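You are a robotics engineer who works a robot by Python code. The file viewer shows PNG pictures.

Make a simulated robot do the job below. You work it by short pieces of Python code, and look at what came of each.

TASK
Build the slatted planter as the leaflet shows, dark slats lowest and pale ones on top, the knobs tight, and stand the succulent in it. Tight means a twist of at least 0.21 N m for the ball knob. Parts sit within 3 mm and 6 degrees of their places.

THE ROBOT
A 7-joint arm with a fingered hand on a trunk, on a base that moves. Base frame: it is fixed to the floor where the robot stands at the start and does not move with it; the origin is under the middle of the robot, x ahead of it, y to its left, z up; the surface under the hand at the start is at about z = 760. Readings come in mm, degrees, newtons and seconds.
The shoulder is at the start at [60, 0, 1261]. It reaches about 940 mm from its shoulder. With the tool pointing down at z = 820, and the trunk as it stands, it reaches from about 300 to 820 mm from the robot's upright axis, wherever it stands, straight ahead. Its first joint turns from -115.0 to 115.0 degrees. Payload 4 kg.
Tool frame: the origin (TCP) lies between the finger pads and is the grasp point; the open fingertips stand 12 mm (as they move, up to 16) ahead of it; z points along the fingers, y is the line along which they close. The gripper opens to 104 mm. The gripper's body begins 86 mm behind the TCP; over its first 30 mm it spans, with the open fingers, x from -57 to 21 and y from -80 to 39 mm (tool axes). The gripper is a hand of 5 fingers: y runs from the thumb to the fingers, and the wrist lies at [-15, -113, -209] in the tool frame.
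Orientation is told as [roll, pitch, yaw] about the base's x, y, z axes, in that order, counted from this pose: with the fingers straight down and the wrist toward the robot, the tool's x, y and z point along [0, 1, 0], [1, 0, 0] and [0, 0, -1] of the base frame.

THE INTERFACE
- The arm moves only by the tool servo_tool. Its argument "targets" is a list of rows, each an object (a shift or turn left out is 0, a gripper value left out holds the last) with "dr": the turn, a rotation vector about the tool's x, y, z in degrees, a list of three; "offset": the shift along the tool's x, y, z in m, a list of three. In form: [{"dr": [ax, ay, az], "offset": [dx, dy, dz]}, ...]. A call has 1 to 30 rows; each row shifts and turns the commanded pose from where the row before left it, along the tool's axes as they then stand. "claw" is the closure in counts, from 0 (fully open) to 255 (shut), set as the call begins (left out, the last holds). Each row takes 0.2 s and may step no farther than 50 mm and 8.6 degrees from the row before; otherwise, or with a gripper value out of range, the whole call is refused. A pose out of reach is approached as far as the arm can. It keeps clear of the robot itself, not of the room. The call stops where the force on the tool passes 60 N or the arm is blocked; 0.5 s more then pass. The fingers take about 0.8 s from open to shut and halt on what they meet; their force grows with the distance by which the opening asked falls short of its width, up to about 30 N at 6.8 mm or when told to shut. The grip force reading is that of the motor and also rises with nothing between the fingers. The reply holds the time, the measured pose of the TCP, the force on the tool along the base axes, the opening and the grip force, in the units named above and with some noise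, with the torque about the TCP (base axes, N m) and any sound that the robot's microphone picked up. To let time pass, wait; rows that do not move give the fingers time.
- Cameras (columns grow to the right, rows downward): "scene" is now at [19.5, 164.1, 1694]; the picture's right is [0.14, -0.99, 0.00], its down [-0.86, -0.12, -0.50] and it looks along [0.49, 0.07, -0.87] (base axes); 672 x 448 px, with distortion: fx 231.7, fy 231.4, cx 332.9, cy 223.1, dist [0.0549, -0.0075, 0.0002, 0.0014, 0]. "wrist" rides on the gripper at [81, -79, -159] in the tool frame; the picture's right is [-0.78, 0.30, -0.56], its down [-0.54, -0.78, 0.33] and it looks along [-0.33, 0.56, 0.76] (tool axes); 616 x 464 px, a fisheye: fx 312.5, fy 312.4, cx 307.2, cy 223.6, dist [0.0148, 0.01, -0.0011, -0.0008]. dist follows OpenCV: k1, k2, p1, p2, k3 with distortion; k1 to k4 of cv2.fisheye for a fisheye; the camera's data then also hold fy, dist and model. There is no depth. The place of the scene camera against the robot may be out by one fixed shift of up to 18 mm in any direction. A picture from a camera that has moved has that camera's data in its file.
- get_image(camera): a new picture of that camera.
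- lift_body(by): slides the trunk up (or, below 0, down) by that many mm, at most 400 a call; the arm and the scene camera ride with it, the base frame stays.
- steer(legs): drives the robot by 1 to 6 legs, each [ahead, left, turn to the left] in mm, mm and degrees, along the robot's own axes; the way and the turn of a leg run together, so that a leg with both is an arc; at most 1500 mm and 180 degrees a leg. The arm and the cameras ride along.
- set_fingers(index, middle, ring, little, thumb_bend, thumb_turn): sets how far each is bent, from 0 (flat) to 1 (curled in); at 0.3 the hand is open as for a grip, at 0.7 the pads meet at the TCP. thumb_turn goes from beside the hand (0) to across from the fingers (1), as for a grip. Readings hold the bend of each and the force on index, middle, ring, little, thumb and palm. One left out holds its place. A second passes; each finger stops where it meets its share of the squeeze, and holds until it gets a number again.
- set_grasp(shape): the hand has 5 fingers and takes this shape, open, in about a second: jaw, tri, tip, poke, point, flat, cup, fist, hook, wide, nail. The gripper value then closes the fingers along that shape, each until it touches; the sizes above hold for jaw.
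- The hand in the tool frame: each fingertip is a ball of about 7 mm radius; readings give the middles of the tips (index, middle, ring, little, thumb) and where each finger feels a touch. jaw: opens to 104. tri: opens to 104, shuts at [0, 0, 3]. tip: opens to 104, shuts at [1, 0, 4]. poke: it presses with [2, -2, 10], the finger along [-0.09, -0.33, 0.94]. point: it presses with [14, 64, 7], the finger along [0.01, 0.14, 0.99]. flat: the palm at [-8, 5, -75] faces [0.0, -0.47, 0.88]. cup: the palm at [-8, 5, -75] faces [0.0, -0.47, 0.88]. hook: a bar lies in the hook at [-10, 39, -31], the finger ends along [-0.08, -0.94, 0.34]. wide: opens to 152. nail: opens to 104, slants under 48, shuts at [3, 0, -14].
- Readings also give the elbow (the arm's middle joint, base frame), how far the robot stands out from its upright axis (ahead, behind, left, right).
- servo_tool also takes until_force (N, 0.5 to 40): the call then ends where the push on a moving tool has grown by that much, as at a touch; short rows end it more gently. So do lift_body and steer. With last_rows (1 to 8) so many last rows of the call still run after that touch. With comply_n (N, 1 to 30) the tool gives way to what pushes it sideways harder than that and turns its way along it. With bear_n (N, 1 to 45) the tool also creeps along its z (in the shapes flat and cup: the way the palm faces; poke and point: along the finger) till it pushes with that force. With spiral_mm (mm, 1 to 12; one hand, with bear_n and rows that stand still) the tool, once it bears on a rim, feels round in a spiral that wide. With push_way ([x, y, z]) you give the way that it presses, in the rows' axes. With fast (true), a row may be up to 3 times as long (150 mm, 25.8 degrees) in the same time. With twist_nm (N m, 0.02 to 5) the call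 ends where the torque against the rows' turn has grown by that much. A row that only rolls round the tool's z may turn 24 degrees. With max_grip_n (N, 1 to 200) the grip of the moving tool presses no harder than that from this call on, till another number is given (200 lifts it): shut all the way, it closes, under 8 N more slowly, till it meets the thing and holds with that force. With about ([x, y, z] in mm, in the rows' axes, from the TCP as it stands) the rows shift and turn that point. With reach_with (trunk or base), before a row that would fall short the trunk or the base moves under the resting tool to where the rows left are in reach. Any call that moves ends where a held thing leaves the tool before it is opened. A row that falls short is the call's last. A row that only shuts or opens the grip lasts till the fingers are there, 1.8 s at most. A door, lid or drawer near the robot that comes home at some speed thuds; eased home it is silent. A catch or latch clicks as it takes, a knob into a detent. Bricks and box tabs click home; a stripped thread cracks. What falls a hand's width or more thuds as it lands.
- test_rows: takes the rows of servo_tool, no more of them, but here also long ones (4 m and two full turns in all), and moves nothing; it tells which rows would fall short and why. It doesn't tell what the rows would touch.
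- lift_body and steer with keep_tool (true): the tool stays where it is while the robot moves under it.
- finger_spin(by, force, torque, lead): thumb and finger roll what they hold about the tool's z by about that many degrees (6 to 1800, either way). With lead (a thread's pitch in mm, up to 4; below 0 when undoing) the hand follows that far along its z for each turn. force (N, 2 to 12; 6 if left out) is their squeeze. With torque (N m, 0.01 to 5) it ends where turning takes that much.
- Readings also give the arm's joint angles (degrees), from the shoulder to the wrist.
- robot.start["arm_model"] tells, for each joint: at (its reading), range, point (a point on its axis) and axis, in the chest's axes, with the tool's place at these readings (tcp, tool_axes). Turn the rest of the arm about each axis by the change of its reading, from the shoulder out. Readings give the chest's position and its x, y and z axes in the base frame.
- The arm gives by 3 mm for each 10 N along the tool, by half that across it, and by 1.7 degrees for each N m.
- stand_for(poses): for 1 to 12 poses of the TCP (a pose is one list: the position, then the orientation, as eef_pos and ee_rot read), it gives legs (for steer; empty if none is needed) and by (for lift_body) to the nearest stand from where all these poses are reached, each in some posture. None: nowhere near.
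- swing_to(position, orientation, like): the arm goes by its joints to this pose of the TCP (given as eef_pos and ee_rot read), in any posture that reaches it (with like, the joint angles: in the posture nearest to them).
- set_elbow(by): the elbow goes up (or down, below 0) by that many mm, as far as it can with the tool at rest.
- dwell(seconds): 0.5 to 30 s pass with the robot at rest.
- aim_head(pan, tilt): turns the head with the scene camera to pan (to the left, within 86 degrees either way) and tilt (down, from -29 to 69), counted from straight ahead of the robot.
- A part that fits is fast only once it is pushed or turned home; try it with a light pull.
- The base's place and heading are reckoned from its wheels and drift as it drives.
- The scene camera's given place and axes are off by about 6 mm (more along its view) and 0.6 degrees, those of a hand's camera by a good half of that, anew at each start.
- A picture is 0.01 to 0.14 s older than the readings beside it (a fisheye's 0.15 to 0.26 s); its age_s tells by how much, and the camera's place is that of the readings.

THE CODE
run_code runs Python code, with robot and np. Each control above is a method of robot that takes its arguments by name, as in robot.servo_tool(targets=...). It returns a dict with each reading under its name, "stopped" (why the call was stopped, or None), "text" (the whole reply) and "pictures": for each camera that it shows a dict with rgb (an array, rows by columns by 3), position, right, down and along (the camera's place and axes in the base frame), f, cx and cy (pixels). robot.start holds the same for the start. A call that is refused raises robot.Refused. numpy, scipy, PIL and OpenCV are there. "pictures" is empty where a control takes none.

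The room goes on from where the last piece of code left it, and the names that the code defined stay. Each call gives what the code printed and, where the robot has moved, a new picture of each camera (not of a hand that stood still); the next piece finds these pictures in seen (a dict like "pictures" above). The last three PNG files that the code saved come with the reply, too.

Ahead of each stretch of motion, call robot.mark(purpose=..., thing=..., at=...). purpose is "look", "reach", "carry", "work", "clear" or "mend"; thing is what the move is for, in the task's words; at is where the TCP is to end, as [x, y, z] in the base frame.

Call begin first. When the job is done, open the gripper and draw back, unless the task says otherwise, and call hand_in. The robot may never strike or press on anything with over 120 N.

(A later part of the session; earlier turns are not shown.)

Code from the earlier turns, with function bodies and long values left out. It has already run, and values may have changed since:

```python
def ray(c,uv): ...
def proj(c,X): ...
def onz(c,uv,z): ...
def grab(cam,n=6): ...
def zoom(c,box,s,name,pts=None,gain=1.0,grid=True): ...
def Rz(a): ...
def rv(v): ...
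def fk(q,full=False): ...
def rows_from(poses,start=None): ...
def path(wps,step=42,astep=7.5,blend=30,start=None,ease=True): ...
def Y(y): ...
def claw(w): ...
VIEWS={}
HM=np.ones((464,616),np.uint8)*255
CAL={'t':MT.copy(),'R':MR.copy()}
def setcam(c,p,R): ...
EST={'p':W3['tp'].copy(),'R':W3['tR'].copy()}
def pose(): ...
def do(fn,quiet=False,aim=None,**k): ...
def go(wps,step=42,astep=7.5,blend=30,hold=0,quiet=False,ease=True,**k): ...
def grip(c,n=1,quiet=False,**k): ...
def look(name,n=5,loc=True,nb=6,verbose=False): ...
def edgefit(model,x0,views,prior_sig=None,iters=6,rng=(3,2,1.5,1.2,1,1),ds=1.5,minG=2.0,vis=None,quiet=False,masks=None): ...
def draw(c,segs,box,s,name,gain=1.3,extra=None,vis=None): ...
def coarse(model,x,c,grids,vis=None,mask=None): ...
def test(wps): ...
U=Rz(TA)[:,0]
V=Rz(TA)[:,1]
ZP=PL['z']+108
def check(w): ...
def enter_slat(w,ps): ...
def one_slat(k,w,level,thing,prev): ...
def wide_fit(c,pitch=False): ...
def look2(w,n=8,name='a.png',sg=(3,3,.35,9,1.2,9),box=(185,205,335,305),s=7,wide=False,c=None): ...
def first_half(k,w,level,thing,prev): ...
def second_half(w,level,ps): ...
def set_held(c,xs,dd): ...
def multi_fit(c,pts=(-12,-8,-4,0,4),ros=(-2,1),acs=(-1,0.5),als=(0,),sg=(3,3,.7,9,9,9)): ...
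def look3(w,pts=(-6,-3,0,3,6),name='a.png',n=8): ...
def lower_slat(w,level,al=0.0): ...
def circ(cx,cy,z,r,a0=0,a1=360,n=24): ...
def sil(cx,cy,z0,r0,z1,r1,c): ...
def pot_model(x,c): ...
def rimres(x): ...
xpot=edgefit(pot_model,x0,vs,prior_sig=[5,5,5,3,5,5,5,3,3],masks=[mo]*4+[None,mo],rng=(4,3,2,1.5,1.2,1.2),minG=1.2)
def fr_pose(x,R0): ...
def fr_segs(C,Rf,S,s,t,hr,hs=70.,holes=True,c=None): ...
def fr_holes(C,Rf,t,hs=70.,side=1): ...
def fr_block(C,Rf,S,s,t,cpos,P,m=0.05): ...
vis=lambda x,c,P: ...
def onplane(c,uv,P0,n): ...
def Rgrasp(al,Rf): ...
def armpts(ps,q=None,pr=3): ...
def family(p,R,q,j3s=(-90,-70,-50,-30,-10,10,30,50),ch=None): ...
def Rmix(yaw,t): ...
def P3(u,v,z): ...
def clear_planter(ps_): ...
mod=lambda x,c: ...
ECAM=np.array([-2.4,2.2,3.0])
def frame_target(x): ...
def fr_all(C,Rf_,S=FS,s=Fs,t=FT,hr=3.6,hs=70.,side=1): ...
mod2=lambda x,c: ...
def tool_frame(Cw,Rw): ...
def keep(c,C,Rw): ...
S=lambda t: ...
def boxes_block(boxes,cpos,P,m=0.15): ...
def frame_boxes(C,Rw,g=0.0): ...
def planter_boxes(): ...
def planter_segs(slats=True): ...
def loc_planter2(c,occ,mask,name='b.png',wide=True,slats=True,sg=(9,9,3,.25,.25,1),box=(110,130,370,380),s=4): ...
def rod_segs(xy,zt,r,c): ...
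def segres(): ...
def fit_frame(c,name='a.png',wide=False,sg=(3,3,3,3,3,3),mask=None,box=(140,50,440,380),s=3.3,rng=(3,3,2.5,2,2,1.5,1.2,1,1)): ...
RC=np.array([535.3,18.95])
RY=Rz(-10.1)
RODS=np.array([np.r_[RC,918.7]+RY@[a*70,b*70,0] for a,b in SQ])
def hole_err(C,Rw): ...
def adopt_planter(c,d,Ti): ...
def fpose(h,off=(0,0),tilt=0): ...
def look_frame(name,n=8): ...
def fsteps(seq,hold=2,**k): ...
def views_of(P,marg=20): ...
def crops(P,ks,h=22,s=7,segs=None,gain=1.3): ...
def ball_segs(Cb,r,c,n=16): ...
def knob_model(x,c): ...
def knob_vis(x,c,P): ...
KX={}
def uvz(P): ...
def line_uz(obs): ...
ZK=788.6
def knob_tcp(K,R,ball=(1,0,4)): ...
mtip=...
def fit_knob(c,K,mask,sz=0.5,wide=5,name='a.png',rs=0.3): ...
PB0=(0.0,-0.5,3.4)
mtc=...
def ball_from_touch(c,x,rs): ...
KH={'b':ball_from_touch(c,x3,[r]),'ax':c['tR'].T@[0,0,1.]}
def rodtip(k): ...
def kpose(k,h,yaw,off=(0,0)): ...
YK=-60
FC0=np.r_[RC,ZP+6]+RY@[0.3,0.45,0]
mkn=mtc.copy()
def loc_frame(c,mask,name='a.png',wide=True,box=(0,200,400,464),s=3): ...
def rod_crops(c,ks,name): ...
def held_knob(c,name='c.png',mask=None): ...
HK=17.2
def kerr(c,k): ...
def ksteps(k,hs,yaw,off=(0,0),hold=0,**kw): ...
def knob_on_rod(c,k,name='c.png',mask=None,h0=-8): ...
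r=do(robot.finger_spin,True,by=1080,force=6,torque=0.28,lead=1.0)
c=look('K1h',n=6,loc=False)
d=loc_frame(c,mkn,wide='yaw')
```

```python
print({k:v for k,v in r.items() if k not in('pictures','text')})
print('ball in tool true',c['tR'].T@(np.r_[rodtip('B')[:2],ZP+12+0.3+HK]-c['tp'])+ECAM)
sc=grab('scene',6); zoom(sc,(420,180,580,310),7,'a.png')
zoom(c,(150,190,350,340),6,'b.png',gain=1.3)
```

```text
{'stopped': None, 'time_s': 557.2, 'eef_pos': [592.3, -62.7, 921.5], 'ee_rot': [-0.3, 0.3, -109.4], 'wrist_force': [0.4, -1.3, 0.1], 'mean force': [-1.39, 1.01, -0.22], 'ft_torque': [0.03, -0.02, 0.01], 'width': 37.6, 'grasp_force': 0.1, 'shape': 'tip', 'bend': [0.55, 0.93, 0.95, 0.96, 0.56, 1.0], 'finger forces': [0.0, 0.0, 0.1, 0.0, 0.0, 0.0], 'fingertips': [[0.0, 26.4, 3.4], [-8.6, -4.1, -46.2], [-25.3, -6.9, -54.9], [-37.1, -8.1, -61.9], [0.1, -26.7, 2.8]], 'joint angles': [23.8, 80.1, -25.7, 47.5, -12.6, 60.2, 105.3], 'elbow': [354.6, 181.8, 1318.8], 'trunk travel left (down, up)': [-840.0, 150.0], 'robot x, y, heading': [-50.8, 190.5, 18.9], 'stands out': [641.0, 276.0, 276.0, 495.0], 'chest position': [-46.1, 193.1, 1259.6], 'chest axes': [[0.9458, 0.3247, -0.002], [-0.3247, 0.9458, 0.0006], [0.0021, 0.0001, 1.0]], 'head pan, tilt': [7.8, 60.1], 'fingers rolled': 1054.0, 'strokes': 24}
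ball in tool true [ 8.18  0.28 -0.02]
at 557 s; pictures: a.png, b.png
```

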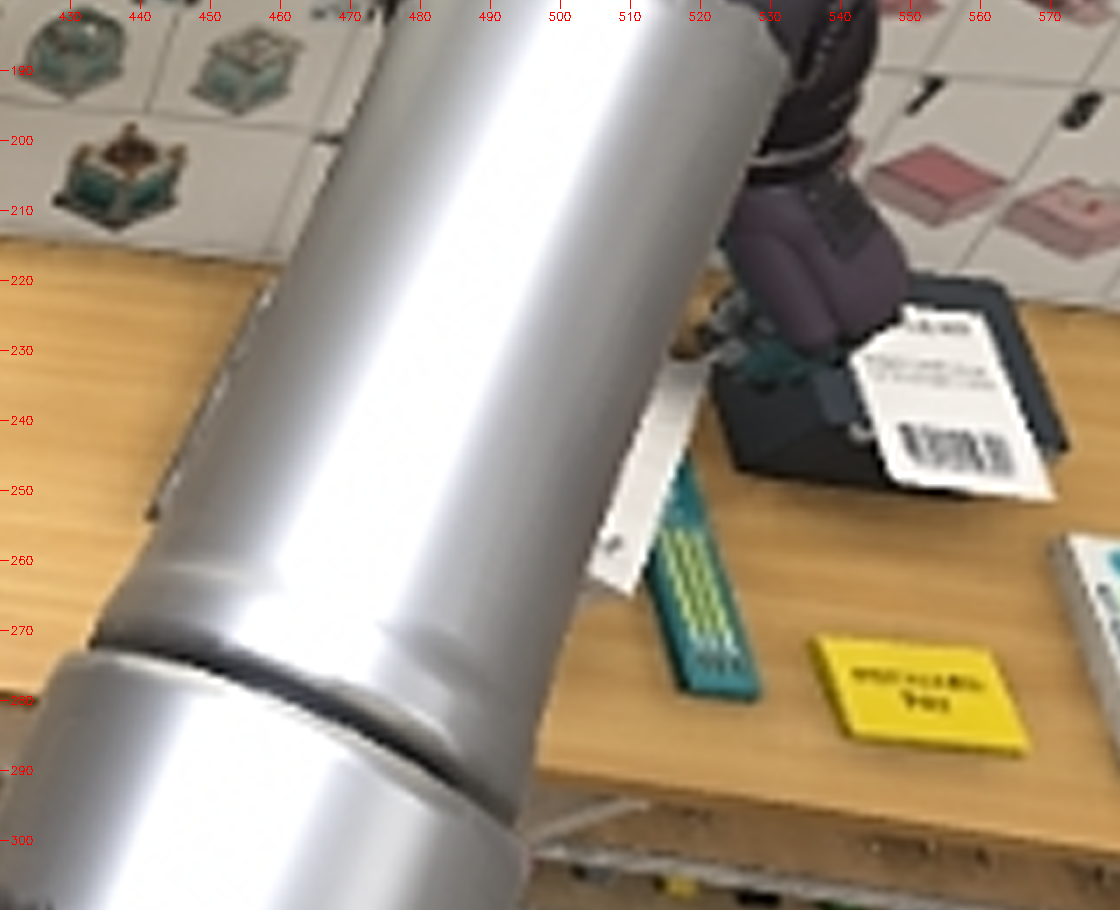

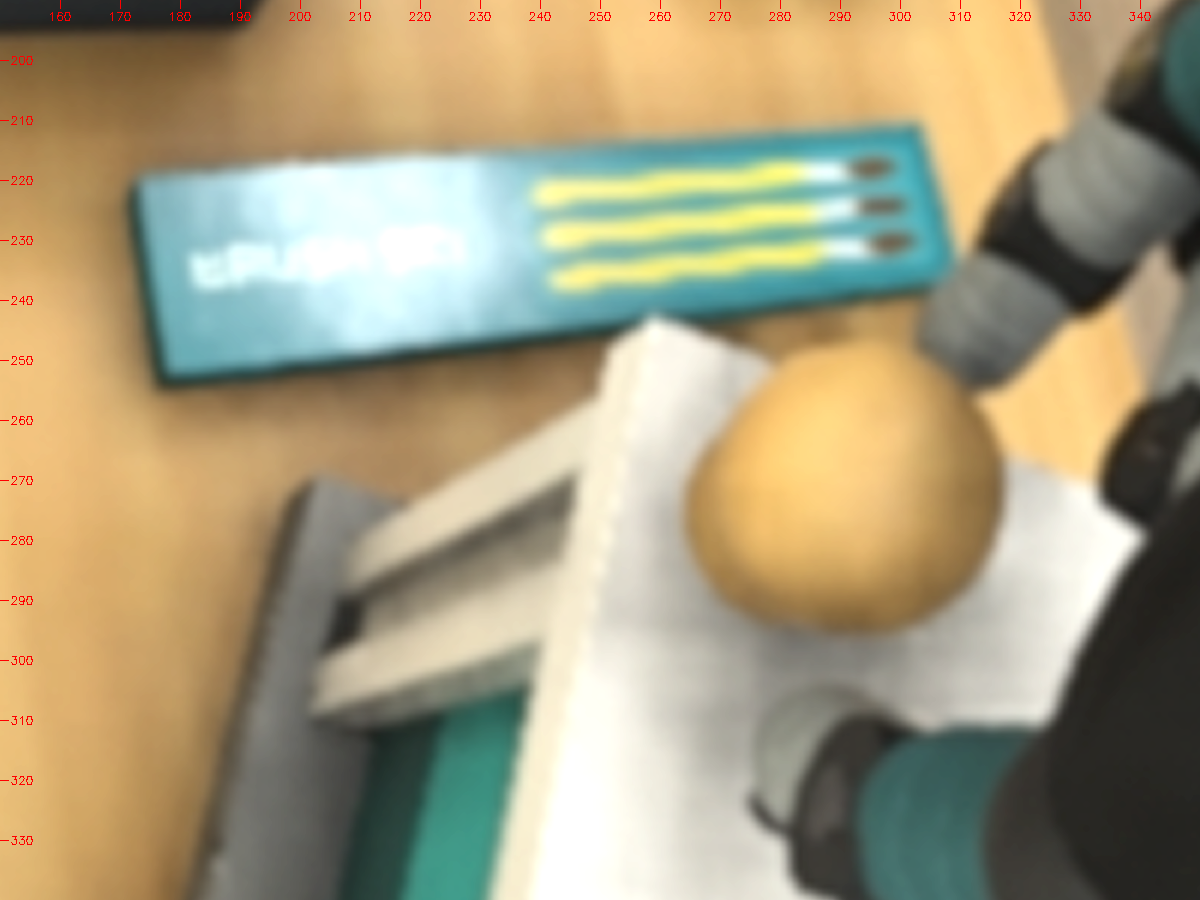

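```python
RODL=(RODS-FC0)@RY
def update_planter(c,d):
    global FC0,RY,RODS,RC
    # c has been shifted into the old planter frame by d; move the model instead
    Rm=rv(d[3:6]); p_app=FC0+d[:3]+Rm@(c['tp']-FC0); R_app=Rm@c['tR']
    sh=d[:3]+(R_app@ECAM-Y(-10)@ECAM); sh[2]=0; Ry=Rz(d[5]); old=FC0.copy()
    FC0=FC0+sh; RY=Ry@RY; RODS=FC0+RODL@RY.T
    setcam(c,FC0+Ry@(c['tp']-old),Ry@c['tR']); EST['p'],EST['R']=c['tp'].copy(),c['tR'].copy()
    print('planter centre',FC0.round(1),'yaw',round(np.degrees(np.arctan2(RY[1,0],RY[0,0])),2))
update_planter(c,d)
def ball_pos(k): return np.r_[rodtip(k)[:2],ZP+12+0.5+HK]
PT=(0,-1.0,3.2)
robot.mark(purpose="work",thing='ball knob',at=knob_tcp(ball_pos('B'),Y(-45),PT).round(1).tolist())
p,R=pose(); tg=knob_tcp(ball_pos('B'),Y(-45),PT)
go([(p+[0,0,18],R),(tg+[0,0,34],Y(-45))],step=30,astep=8.4,blend=10,quiet=True,claw=claw(48))
do(robot.set_grasp,True,shape='tri')
r=go([(tg+[0,0,12],Y(-45)),(tg,Y(-45))],step=12,blend=5,claw=claw(44),hold=1); print(r['fingertips'])
PLACED=['B']
c=look('K1i',n=6,loc=False); d=loc_frame(c,HM); print('ball in tool true',c['tR'].T@(ball_pos('B')-c['tp'])+ECAM)
```

```text
planter centre [538.2  16.5 901.3] yaw -7.85
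stopped: None | time_s 562.5 | eef_pos [599.1, -67.4, 925.0] | ee_rot [0.1, 0.0, -45.0] | wrist_force [-0.4, -0.1, 0.5] | ft_torque [0.0, 0.01, 0.0] | width 44.2 | grasp_force 0.1 | finger forces [0.1, 0.0, 0.0, 0.0, 0.0, 0.1] | joint angles [32.5, 66.6, -14.9, 75.1, -30.6, 6.8, 58.9] | chest position [-46.4, 192.8, 1259.6]
   + ["joints allow a turn about the tool's z of: [90.0, -110.0]"]
[[8.9, 29.9, 4.1], [-9.3, 29.0, 4.1], [-25.3, -7.3, -55.7], [-36.1, -8.6, -62.3], [-0.8, -29.2, 2.7]]
fit [ 2.73  0.51 -0.65  0.07 -0.15  0.16  0.23] sd [0.02 0.03 0.07 0.09 0.09 0.02 0.03] n 734 mad 0.08
ball in tool true [ 2.33 -0.48  3.41]
at 563 s; pictures: scene, wrist, a.png
```

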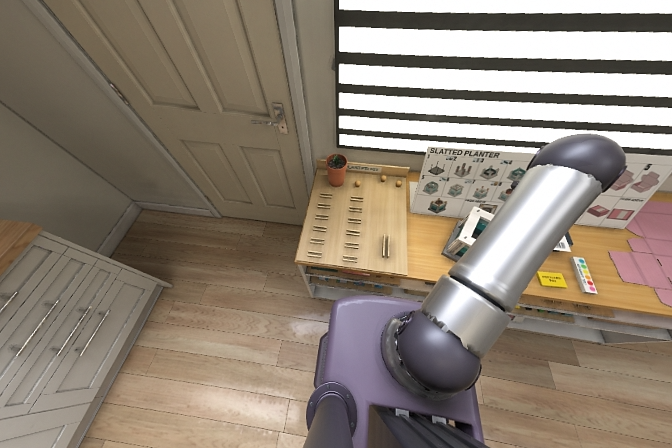

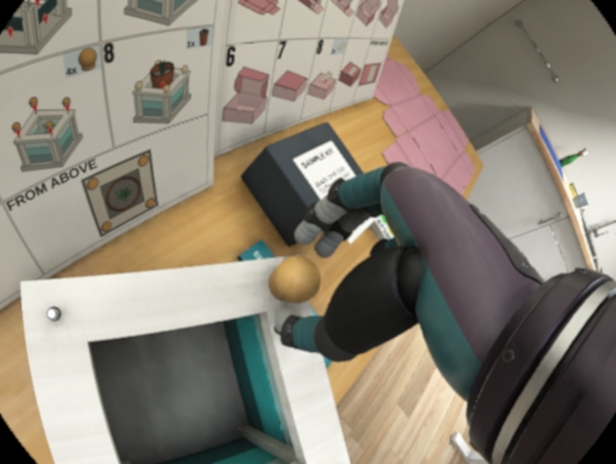

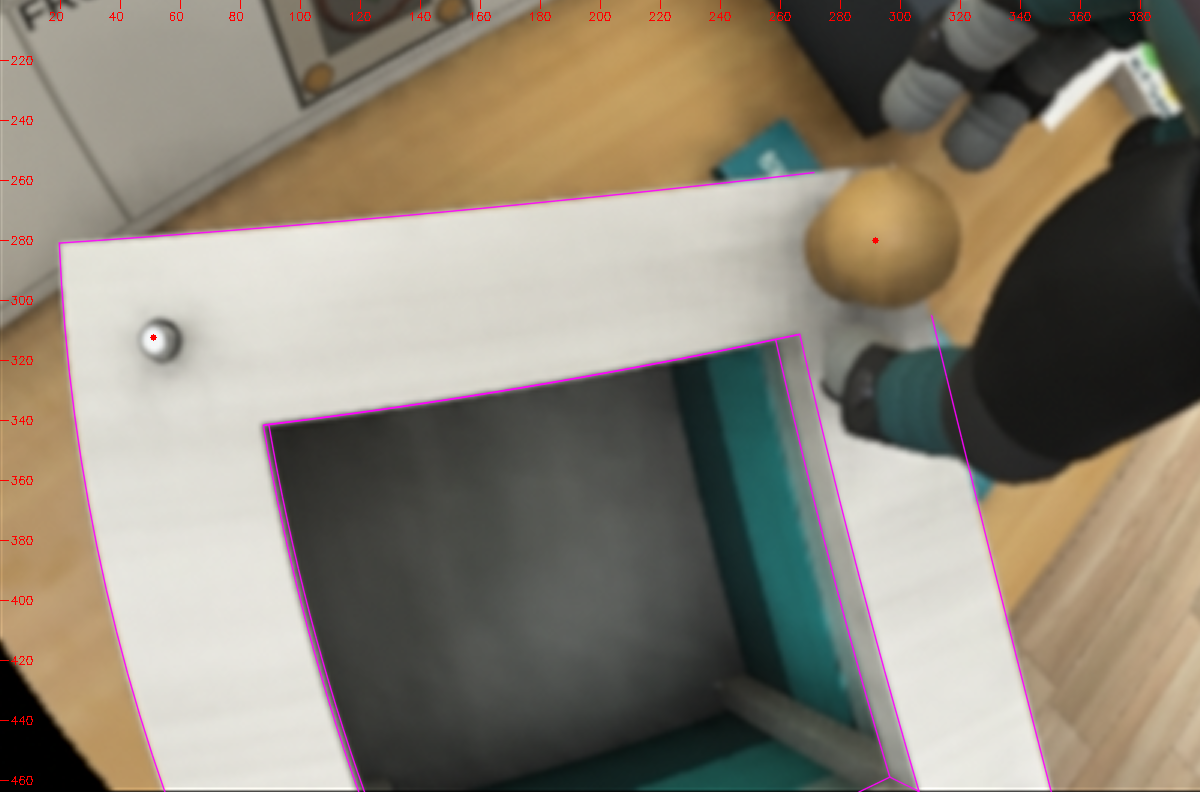

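```python
p,R=pose(); go([(knob_tcp(ball_pos('B'),R,PT),R)],quiet=True,claw=claw(34))
r=grip(255,n=2,max_grip_n=18); print(r['fingertips'])
def twist(deg,n=1,hold=1,**k):
    p,R=pose(); P=[(p,R@Rz(deg*(i+1)/n)) for i in range(n)]
    r=do(robot.servo_tool,True,aim=P[-1],targets=rows_from(P)+[{'offset':[0,0,0]}]*hold,**k)
    print('yaw',r['ee_rot'][2],'T',r['ft_torque'],'F',r.get('mean force',r['wrist_force']),'ff',r['finger forces'][:2],r['finger forces'][4],'tips',[r['fingertips'][i] for i in (0,1,4)],r['stopped'] and r['stopped'][:60],[ (k_,r[k_]) for k_ in r if 'sound' in k_ or 'heard' in k_])
    return r
for i in range(4):
    r=twist(8,2,twist_nm=0.3)
    if r['stopped'] or abs(r['ft_torque'][2])>0.27: break
c=look('K1j',n=4,loc=False); d=loc_frame(c,HM)
```

```text
stopped: None | time_s 565.4 | eef_pos [601.5, -66.9, 924.7] | ee_rot [0.1, 0.0, -45.0] | wrist_force [-0.6, -1.5, 0.1] | ft_torque [-0.03, -0.01, 0.03] | width 23.2 | grasp_force 12.8 | finger forces [5.1, 5.3, 0.0, 0.1, 9.7, 0.0] | joint angles [32.4, 66.7, -14.9, 74.7, -30.5, 7.2, 58.9] | chest position [-46.4, 192.6, 1259.6]
   + ['mean force: [0.3, -0.83, 0.07]', 'touch: [[8.1, 10.3, 4.1], [-6.5, 10.3, 4.2], -, -, [1.6, -15.4, 2.8]]', "joints allow a turn about the tool's z of: [90.0, -110.0]"]
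[[9.1, 15.4, 3.1], [-8.6, 13.6, 2.7], [-25.2, -6.8, -62.7], [-35.1, -7.0, -69.0], [-0.2, -20.9, 1.8]]
yaw -52.8 T [-0.04, -0.02, 0.09] F [0.1, -1.4, -0.3] ff [7.6, 8.2] 13.7 tips [[9.1, 15.4, 3.1], [-8.8, 13.5, 3.9], [-1.7, -21.1, 2.0]] None []
yaw -60.7 T [-0.05, -0.03, 0.23] F [2.0, -1.9, 0.3] ff [8.3, 9.1] 15.1 tips [[9.3, 14.8, 2.7], [-8.6, 15.1, 4.0], [-3.0, -20.5, 1.1]] None []
yaw -68.5 T [-0.08, -0.04, 0.32] F [-1.5, -3.0, 1.1] ff [9.2, 8.7] 16.5 tips [[9.3, 14.8, 2.7], [-8.6, 15.1, 4.0], [-3.0, -20.5, 1.1]] None []
fit [ 3.91 -0.35  0.34  0.36  0.33 -0.19  0.23] sd [0.03 0.04 0.09 0.12 0.07 0.02 0.04] n 608 mad 0.12
at 568 s; pictures: scene, wrist, a.png
```

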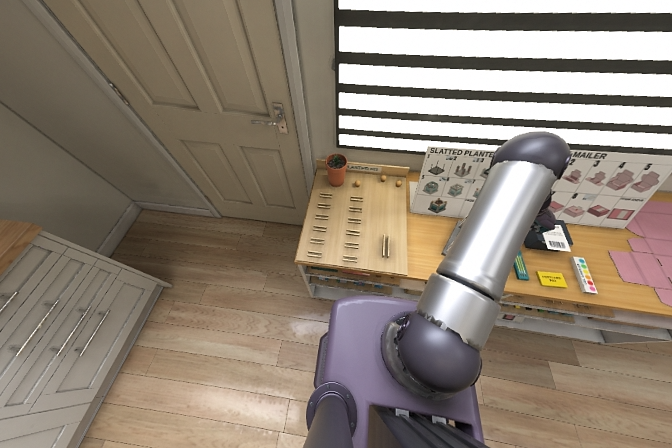

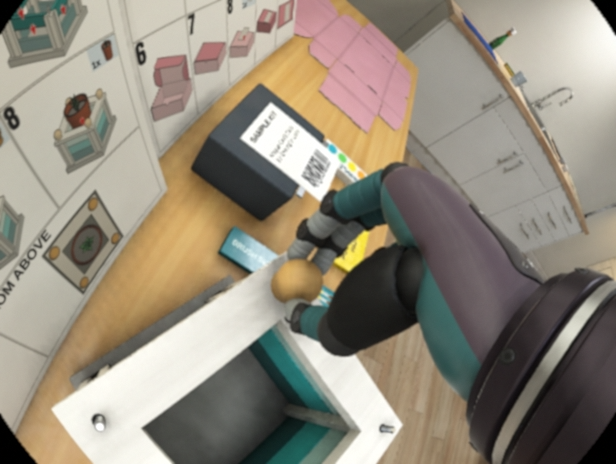

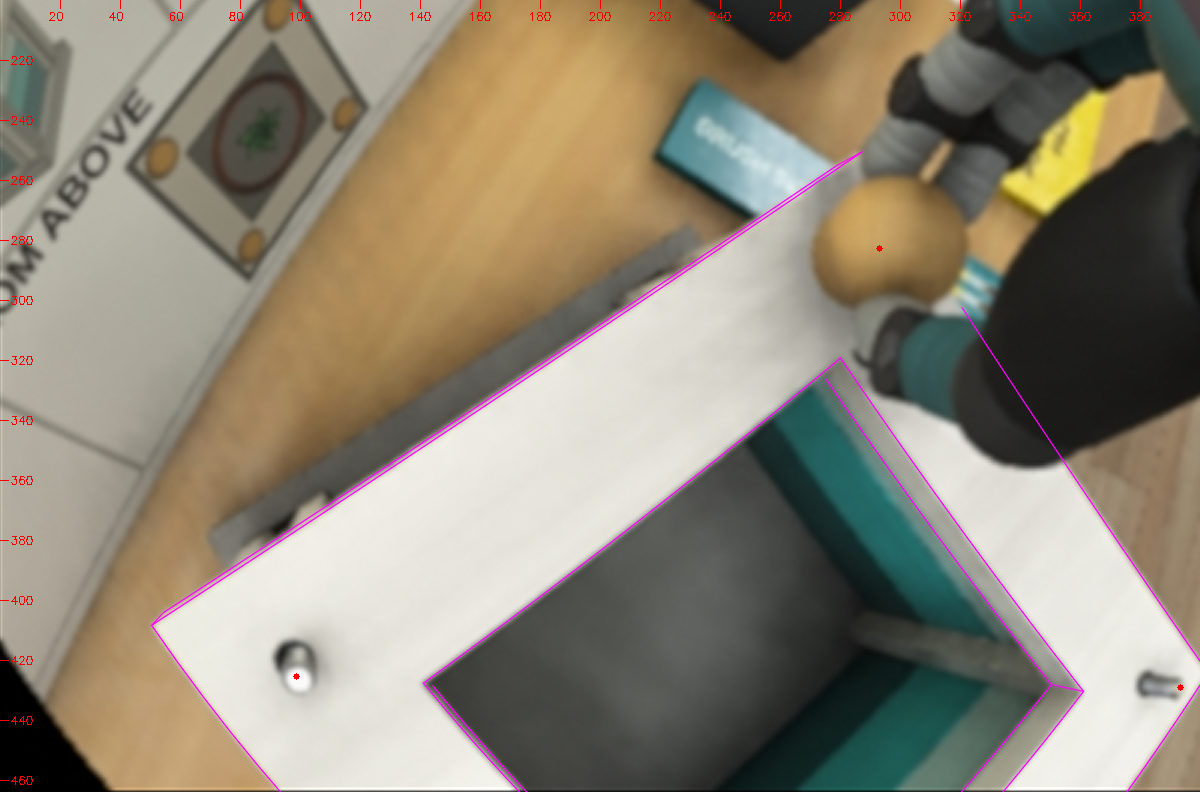

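```python
r=do(robot.dwell,True,seconds=0.5); print(r['ft_torque'],r['mean force'])
cv_=VIEWS['K1b']; zoom(cv_,(280,150,420,300),7,'a.png',gain=1.6)
def tool_ray(cv_,uv,x):
    d=cv_['tR'].T@ray(cv_,uv)[0]; o=CAL['t']+ECAM; return (o+d*(x-o[0])/d[0]).round(1)
for nme,uv,xs_ in (('tip',(314,243),(0,)),('dip',(327,228),(1,3)),('pip',(349,205),(3,6)),('mcp',(395,185),(8,12))): print(nme,[tool_ray(cv_,uv,x_).tolist() for x_ in xs_])
print(fk(np.zeros(7),True)[2].round(0))
```

```text
[-0.05, -0.03, 0.3] [-1.16, -3.09, 0.78]
tip [[0.0, 27.6, 2.3]]
dip [[1.0, 34.5, -10.2], [3.0, 31.6, -14.0]]
pip [[3.0, 42.2, -31.6], [6.0, 37.4, -36.5]]
mcp [[8.0, 29.1, -75.8], [12.0, 23.0, -80.4]]
[[  59.   -0. -100.]
 [  59.   -1.    0.]
 [  58.   -1.  105.]
 [  58.   -1.  350.]
 [  58.   -1.  462.]
 [  58.   -1.  700.]
 [  58.   -1.  770.]]
at 569 s; pictures: scene, wrist, a.png
```

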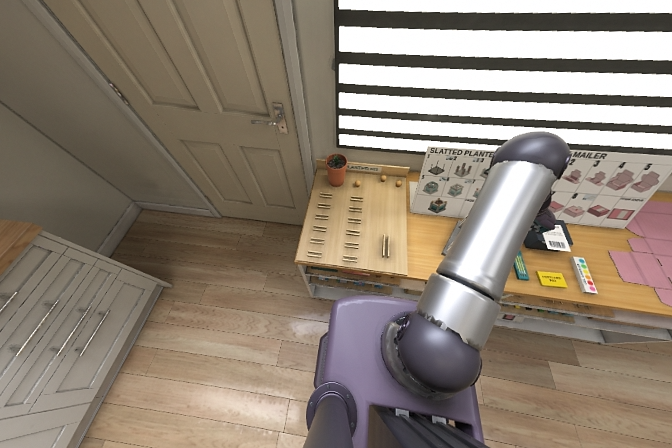

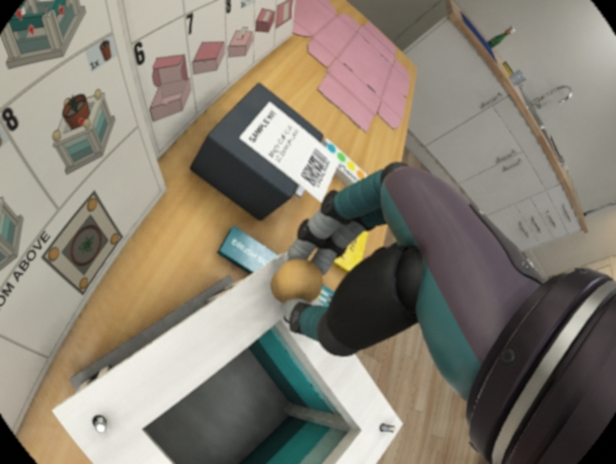

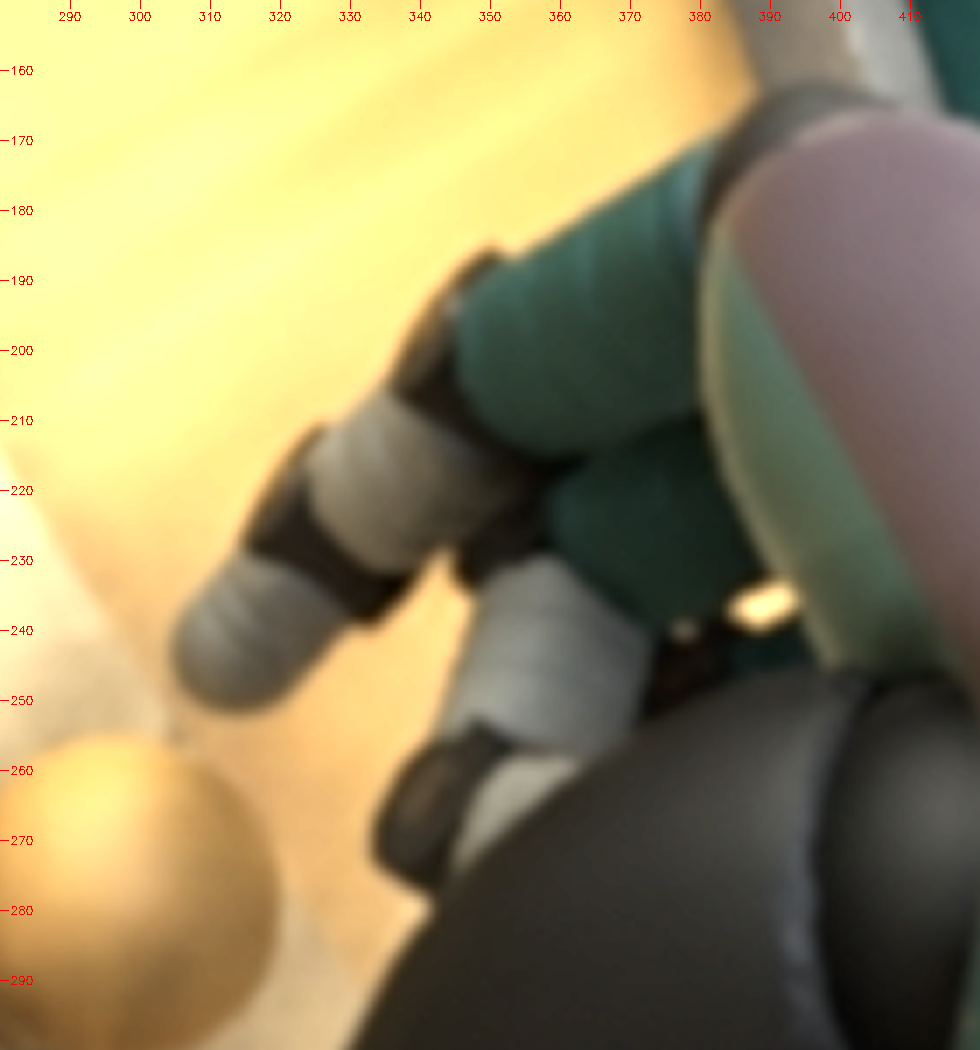

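```python
HS=np.array([(0,28,4,7),(2,33,-12,9),(5,38,-35,10),(7,32,-56,10),(10,26,-78,13),(-9,30,-42,10),(-9,8,-36,9),(-28,28,-48,10),(-26,6,-44,9),(-47,24,-58,10),(-42,5,-54,9),(-10,26,-80,13),(-29,24,-84,13),(-45,20,-90,13),(0,-29,3,7),(0,-36,-12,9),(0,-48,-45,16),(0,-45,-95,24),(-35,-5,-115,22),(0,-5,-115,22),(-32,-40,-145,25),(0,-40,-145,25),(-15,-75,-172,40),(-15,-113,-209,45),(81,-79,-159,30)],float)
T3=np.c_[U,V,[0,0,1.]]
def dbox(P,lo,hi): return np.linalg.norm(np.maximum(np.maximum(np.array(lo)-P,P-np.array(hi)),0),axis=1)
def clearance(ps,hs=None,pot=True):
    hs=HS if hs is None else hs; out={}
    for i,(a,b) in enumerate(ps):
        W=a+(hs[:,:3]-ECAM)@b.T; P=W@T3; rr=hs[:,3]
        e=np.array([152,0,261.]); L=np.linalg.norm(e); e/=L; n=np.array([e[2],0,-e[0]]); q=P-[666,0,765]; Q=np.c_[q@e,P[:,1],q@n]
        l=(W-FC0)@RY
        dd={'leaflet':dbox(Q,[0,-400,-1],[L,86,3]),'traywall':dbox(P,[876,104,760],[884,580,837]),'wall':925-P[:,0],'tray':P[:,2]-771.5,'planter':dbox(l,[-94,-94,-130],[94,94,6]),
            'knobs':np.min([np.linalg.norm(W-(t+[0,0,7]),axis=1)-15 for t in RODS],0)}
        if pot: dd['pot']=np.hypot(np.maximum(np.linalg.norm(W[:,:2]-xpot[:2],axis=1)-50,0),np.maximum(W[:,2]-950,0))
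        for k_,v_ in dd.items():
            j=np.argmin(v_-rr); m=(v_-rr)[j]
            if k_ not in out or m<out[k_][0]: out[k_]=(round(float(m)),i,int(j))
    print(out)
K=np.r_[KX['K2'][:2],ZK]; Rk=Y(-15); tg=knob_tcp(K,Rk,PB0)
p,R=pose(); up=(np.r_[p[:2],968],Y(-60))
wps=[(P3(580,-60,995),Y(-40)),(P3(660,175,960),Y(-18)),(P3(790,185,860),Rk),(tg+[0,0,36],Rk)]
ps_=path(wps,44,8,50,start=up); print(len(ps_)); clearance(ps_+[(tg,Rk)]); armpts(ps_+[(tg,Rk)])
```

```text
18
{'leaflet': (14, 17, 18), 'traywall': (12, 18, 2), 'wall': (61, 18, 2), 'tray': (10, 18, 0), 'planter': (55, 0, 0), 'knobs': (25, 0, 0), 'pot': (106, 15, 24)}
0 tcp uvz [ 549. -237.  971.] q [ 24.  62. -21.  77. -27.  18.  71.] err 0.0 0.0 elbow [ 358.   69. 1425.] j6 [ 509. -130. 1180.]
3 tcp uvz [ 569. -121.  987.] q [  9.  55. -26.  91. -28.  10.  72.] err 0.0 0.0 elbow [ 361.  152. 1460.] j6 [ 508.  -25. 1196.]
6 tcp uvz [600.  -2. 986.] q [ -7.  54. -30.  97. -25.   7.  73.] err 0.0 0.0 elbow [ 358.  232. 1466.] j6 [ 520.   80. 1196.]
9 tcp uvz [640. 115. 969.] q [-20.  58. -30.  94. -22.   7.  72.] err 0.0 0.0 elbow [ 355.  297. 1447.] j6 [ 546.  181. 1178.]
12 tcp uvz [708. 179. 923.] q [-20.  69. -26.  77. -20.  12.  70.] err 0.0 0.0 elbow [ 382.  308. 1389.] j6 [ 607.  233. 1132.]
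15 tcp uvz [800. 169. 848.] q [ -9.  88. -18.  42. -19.  24.  62.] err 0.0 0.0 elbow [ 422.  251. 1271.] j6 [ 697.  220. 1058.]
18 tcp uvz [820. 139. 789.] q [ -2. 105. -16.  16. -18.  32.  56.] err 0.0 0.0 elbow [ 415.  206. 1173.] j6 [718. 189. 998.]
at 569 s; pictures: none, as the robot has not moved
```

```python
p,R=pose()
robot.mark(purpose="clear",thing='ball knob',at=[p[0].round(1),p[1].round(1),968])
grip(claw(46),quiet=True)
go([(np.r_[p[:2],968],Y(-62))],quiet=True,step=30)
robot.mark(purpose="reach",thing='ball knob',at=tg.round(1).tolist())
do(robot.set_grasp,True,shape='tip')
test(wps+[(tg,Rk)])
r=go(wps,step=44,astep=8,blend=50,claw=claw(44))
c=look('K2a',n=6,loc=False); x=fit_knob(c,K,mtip,sz=0.01,wide=6); x_=fit_knob(c,x[:3],mtip,sz=5,rs=0.01,name=None,wide=0)
```

```text
every row is in reach
fingertips at the last pose, as now bent (base frame): [[791.0, 382.0, 788.0], [729.0, 389.0, 835.0], [722.0, 375.0, 846.0], [718.0, 364.0, 852.0], [678.0, 413.0, 788.0]]
stopped: None | time_s 577.5 | eef_pos [735.2, 397.9, 824.8] | ee_rot [0.2, -0.3, -15.3] | wrist_force [0.1, -0.3, -1.6] | ft_torque [0.0, -0.01, 0.0] | width 42.1 | grasp_force 0.1 | finger forces [0.1, 0.1, 0.0, 0.1, 0.0, 0.0] | joint angles [-1.5, 96.1, -9.3, 26.8, -27.2, 29.7, 59.8] | chest position [-44.4, 193.1, 1259.7]
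   + ["joints allow a turn about the tool's z of: [10.0, -60.0]"]
fit [726.27 399.75 788.6   14.89] sd [0.1  0.07 0.01 0.09] n 110 mad 0.18
ball in tool (true) [-2.98 -7.46 39.23]
fit [726.17 399.77 788.68  15.  ] sd [0.25 0.37 0.87 0.01] n 111 mad 0.16
ball in tool (true) [-2.99 -7.56 39.15]
at 577 s; pictures: scene, wrist, a.png
```

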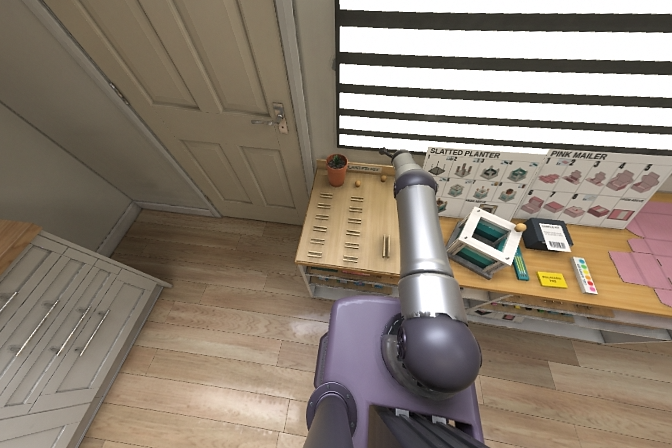

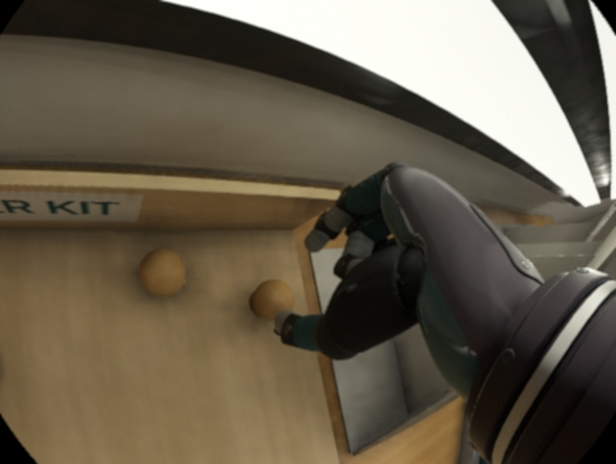

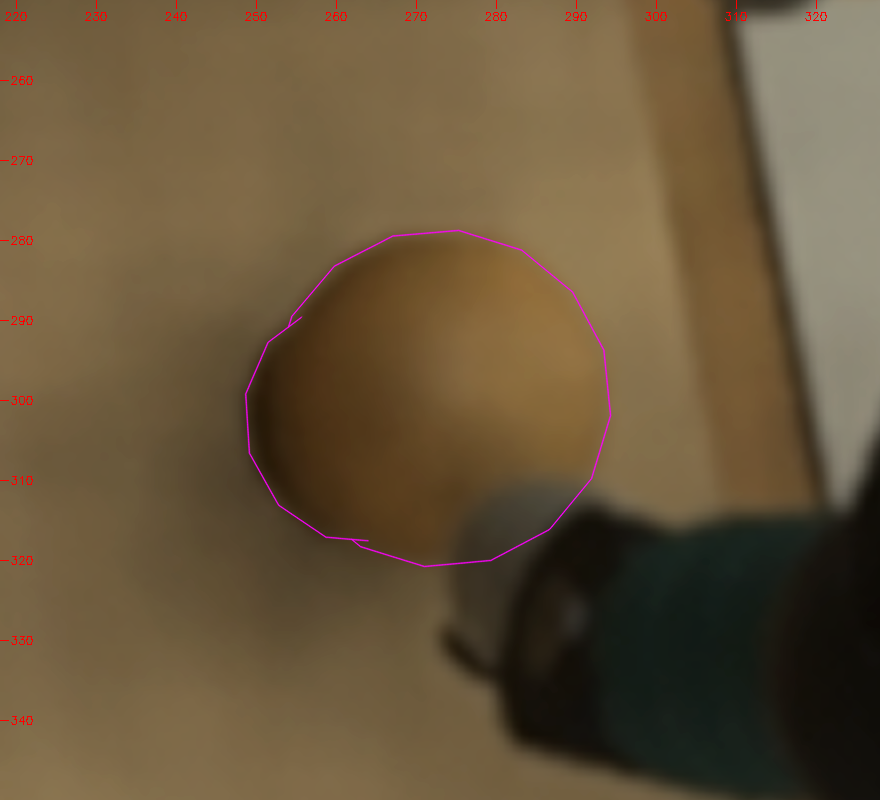

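```python
ZK=790.0
x=fit_knob(c,np.r_[x[:2],ZK],mtip,sz=0.01,wide=2,name=None)
xk3=fit_knob(c,np.r_[KX['K3'][:2]+[-3,1],ZK],mtip,sz=0.01,wide=5,name=None); print('K3',uvz(xk3[:3]),'K2',uvz(x[:3]),'wall foot',uvz(onz(c,(200,229),772.5)[0]),'wall top',uvz(onz(c,(200,192),838)[0]))
def sink_on_knob(x,Rk,name,cl=42):
    tg=knob_tcp(x[:3],Rk,PB0)
    r=go([(tg+[0,0,20],Rk),(tg,Rk)],step=14,blend=8,hold=1,claw=claw(cl),quiet=True); assert r['stopped'] is None, r['text']
    c=look(name,n=6,loc=False); return fit_knob(c,x[:3],mtip,sz=0.01,wide=3,name='a.png')
def close_on_knob(x2,name):
    p,R=pose(); tg=knob_tcp(x2[:3],R,PB0); e=R.T@(tg-p); print('correction',e.round(1))
    if abs(e[0])>0.9 or np.abs(e[1:]).max()>1.8: go([(tg,R)],quiet=True,claw=claw(36))
    r=grip(255,n=2,max_grip_n=7); print(r['fingertips'])
    c=look(name,n=6,loc=False); x3=fit_knob(c,x2[:3],mtc,sz=0.01,wide=2,name='b.png')
    b0=c['tR'].T@(x3[:3]-c['tp']); b=ball_from_touch(c,x3,[r]); KH.update(b=0.65*b+0.35*b0,ax=c['tR'].T@[0,0,1.]); return r
x2=sink_on_knob(x,Rk,'K2b')
if np.linalg.norm(x2[:2]-x[:2])<4: r=close_on_knob(x2,'K2c')
```

```text
fit [725.98 400.35 790.    14.78] sd [0.09 0.07 0.01 0.08] n 111 mad 0.13
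ball in tool (true) [-2.47 -7.89 37.83]
fit [725.04 479.65 790.    14.68] sd [0.12 0.08 0.01 0.07] n 117 mad 0.24
ball in tool (true) [ 73.76 -29.75  37.98]
K3 [840.9 220.4 790. ] K2 [816.3 145.  790. ] wall foot [874.9 186.6 772.5] wall top [873.2 205.1 838. ]
fit [725.01 401.21 790.    14.58] sd [0.05 0.05 0.01 0.04] n 150 mad 0.18
ball in tool (true) [ 0.35 -1.35  3.51]
correction [ 0.3 -0.8  0.1]
stopped: None | time_s 580.9 | eef_pos [726.2, 398.0, 790.5] | ee_rot [-0.3, 0.2, -14.8] | wrist_force [0.5, 0.4, 1.2] | ft_torque [0.0, 0.0, 0.01] | width 24.9 | grasp_force 7.3 | finger forces [5.7, 0.1, 0.0, 0.0, 5.6, 0.0] | joint angles [-1.3, 101.2, -9.6, 22.1, -27.1, 29.9, 59.9] | chest position [-44.5, 193.1, 1259.7]
   + ['mean force: [-0.06, 0.1, 0.1]', 'touch: [[-0.7, 16.8, 4.7], -, -, -, [0.8, -11.8, 4.3]]', "joints allow a turn about the tool's z of: [10.0, -50.0]"]
[[-0.3, 20.2, 3.6], [-8.1, -4.7, -55.2], [-24.9, -7.1, -62.7], [-36.1, -6.4, -68.6], [0.0, -18.0, 3.3]]
fit [728.25 400.2  790.    14.63] sd [0.08 0.06 0.01 0.05] n 104 mad 0.16
ball in tool (true) [0.21 2.03 3.98]
along-ray shift 0.0 ball true [0.2  2.04 4.  ]
at 581 s; pictures: scene, wrist, a.png, b.png
```

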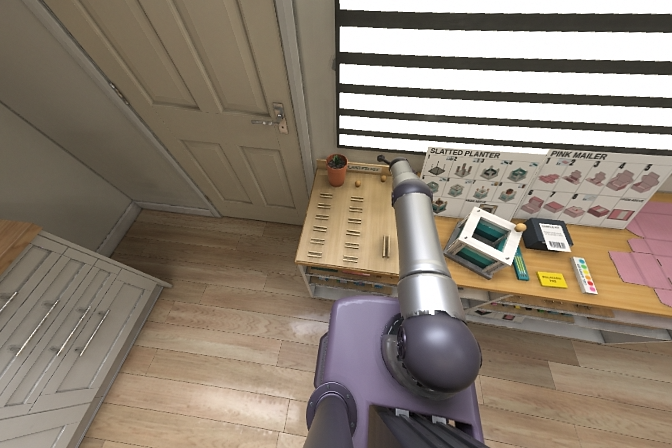

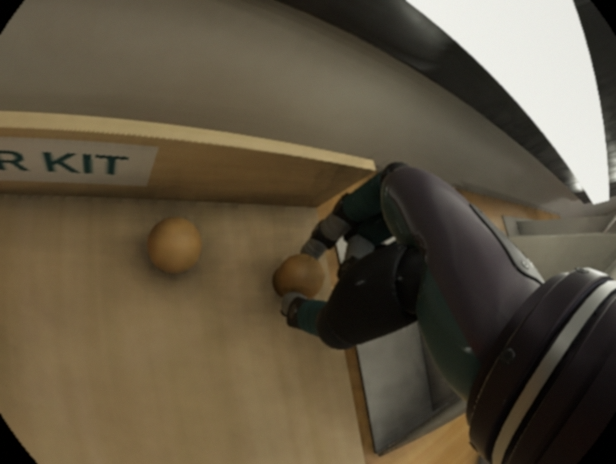

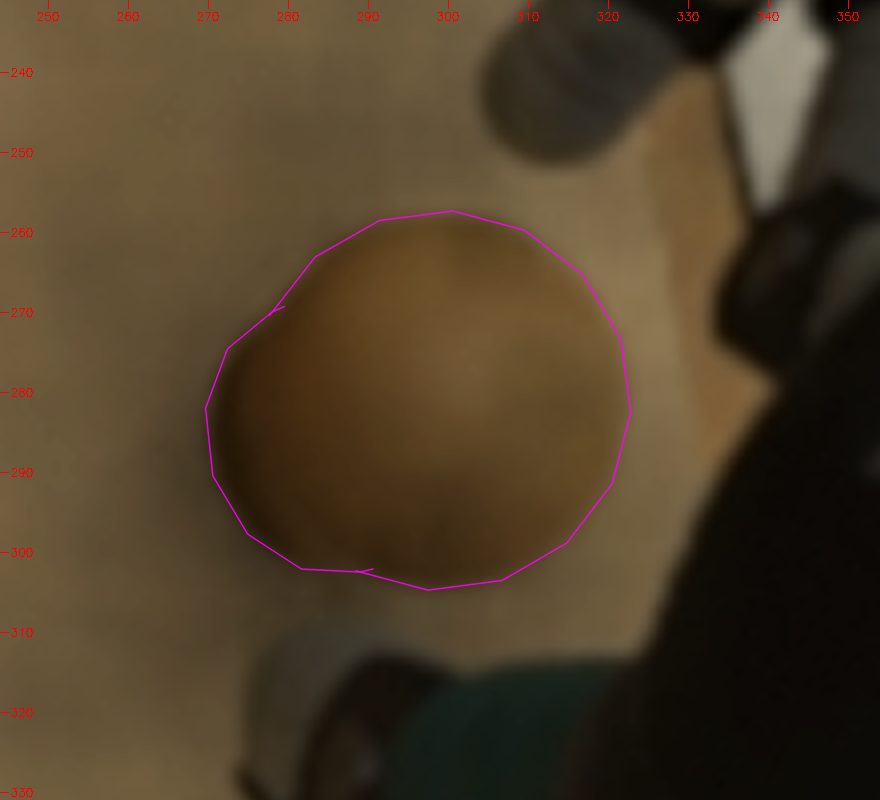

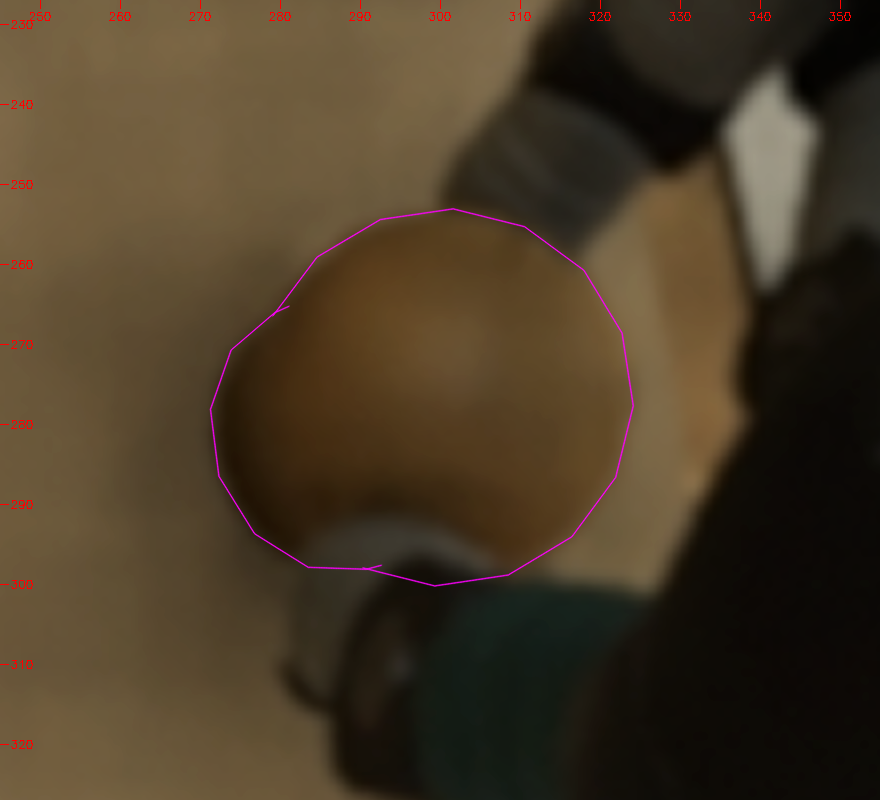

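```python
def look_knob(name,k,mask=None):
    c=look(name,n=6,loc=False); d=loc_frame(c,mkn if mask is None else mask,box=(0,0,616,464),s=2)
    b_,ax_,x_=held_knob(c); KH['b']=b_; print('tilt in hand',x_[2:4].round(1)); return c,kerr(c,k),x_
YK=-35
robot.mark(purpose="carry",thing='ball knob',at=kpose('C',-7,YK)[0].round(1).tolist())
p,R=pose(); q,Rq=kpose('C',11,YK); q=q+[1.5,0,0]
wps=[(p+[0,0,40],R),(P3(780,185,870),R),(P3(640,170,985),Y(-20)),(np.r_[q[:2]+25*V[:2]+15*U[:2],1000],Y(YK)),(q,Rq)]
ps_=path(wps,44,8,50); clearance(ps_)
r=go(wps,step=44,astep=8,blend=50,hold=1)
c,e,x_=look_knob('K2d','C')
```

```text
{'leaflet': (19, 0, 18), 'traywall': (18, 0, 2), 'wall': (64, 0, 2), 'tray': (33, 0, 0), 'planter': (32, 18, 0), 'knobs': (12, 18, 0), 'pot': (111, 2, 24)}
stopped: None | time_s 585.3 | eef_pos [457.7, -47.6, 945.7] | ee_rot [0.1, 0.5, -35.1] | wrist_force [-0.1, -0.6, 0.5] | ft_torque [0.02, -0.01, 0.01] | width 24.4 | grasp_force 7.0 | finger forces [5.3, 0.0, 0.0, 0.0, 5.4, 0.0] | joint angles [20.5, 59.2, -36.1, 106.7, -45.1, -24.4, 71.1] | chest position [-46.7, 192.8, 1260.5]
   + ['touch: [[0.5, 16.2, 4.5], -, -, -, [0.5, -12.2, 3.4]]', "joints allow a turn about the tool's z of: [180.0, -340.0]"]
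fit [ 1.86 -0.73 -1.78  0.04 -0.08  0.04  0.31] sd [0.03 0.03 0.06 0.06 0.04 0.02 0.03] n 1075 mad 0.17
fit [-0.41  0.11 -2.75  0.68 14.71] sd [0.06 0.08 0.8  0.6  0.05] n 128 mad 0.13
tilt in hand [-2.7  0.7]
knob base - rod tip [-1.47 -0.47 10.49] tilt [ 0.1 -0.4]
at 585 s; pictures: scene, wrist, a.png, c.png
```

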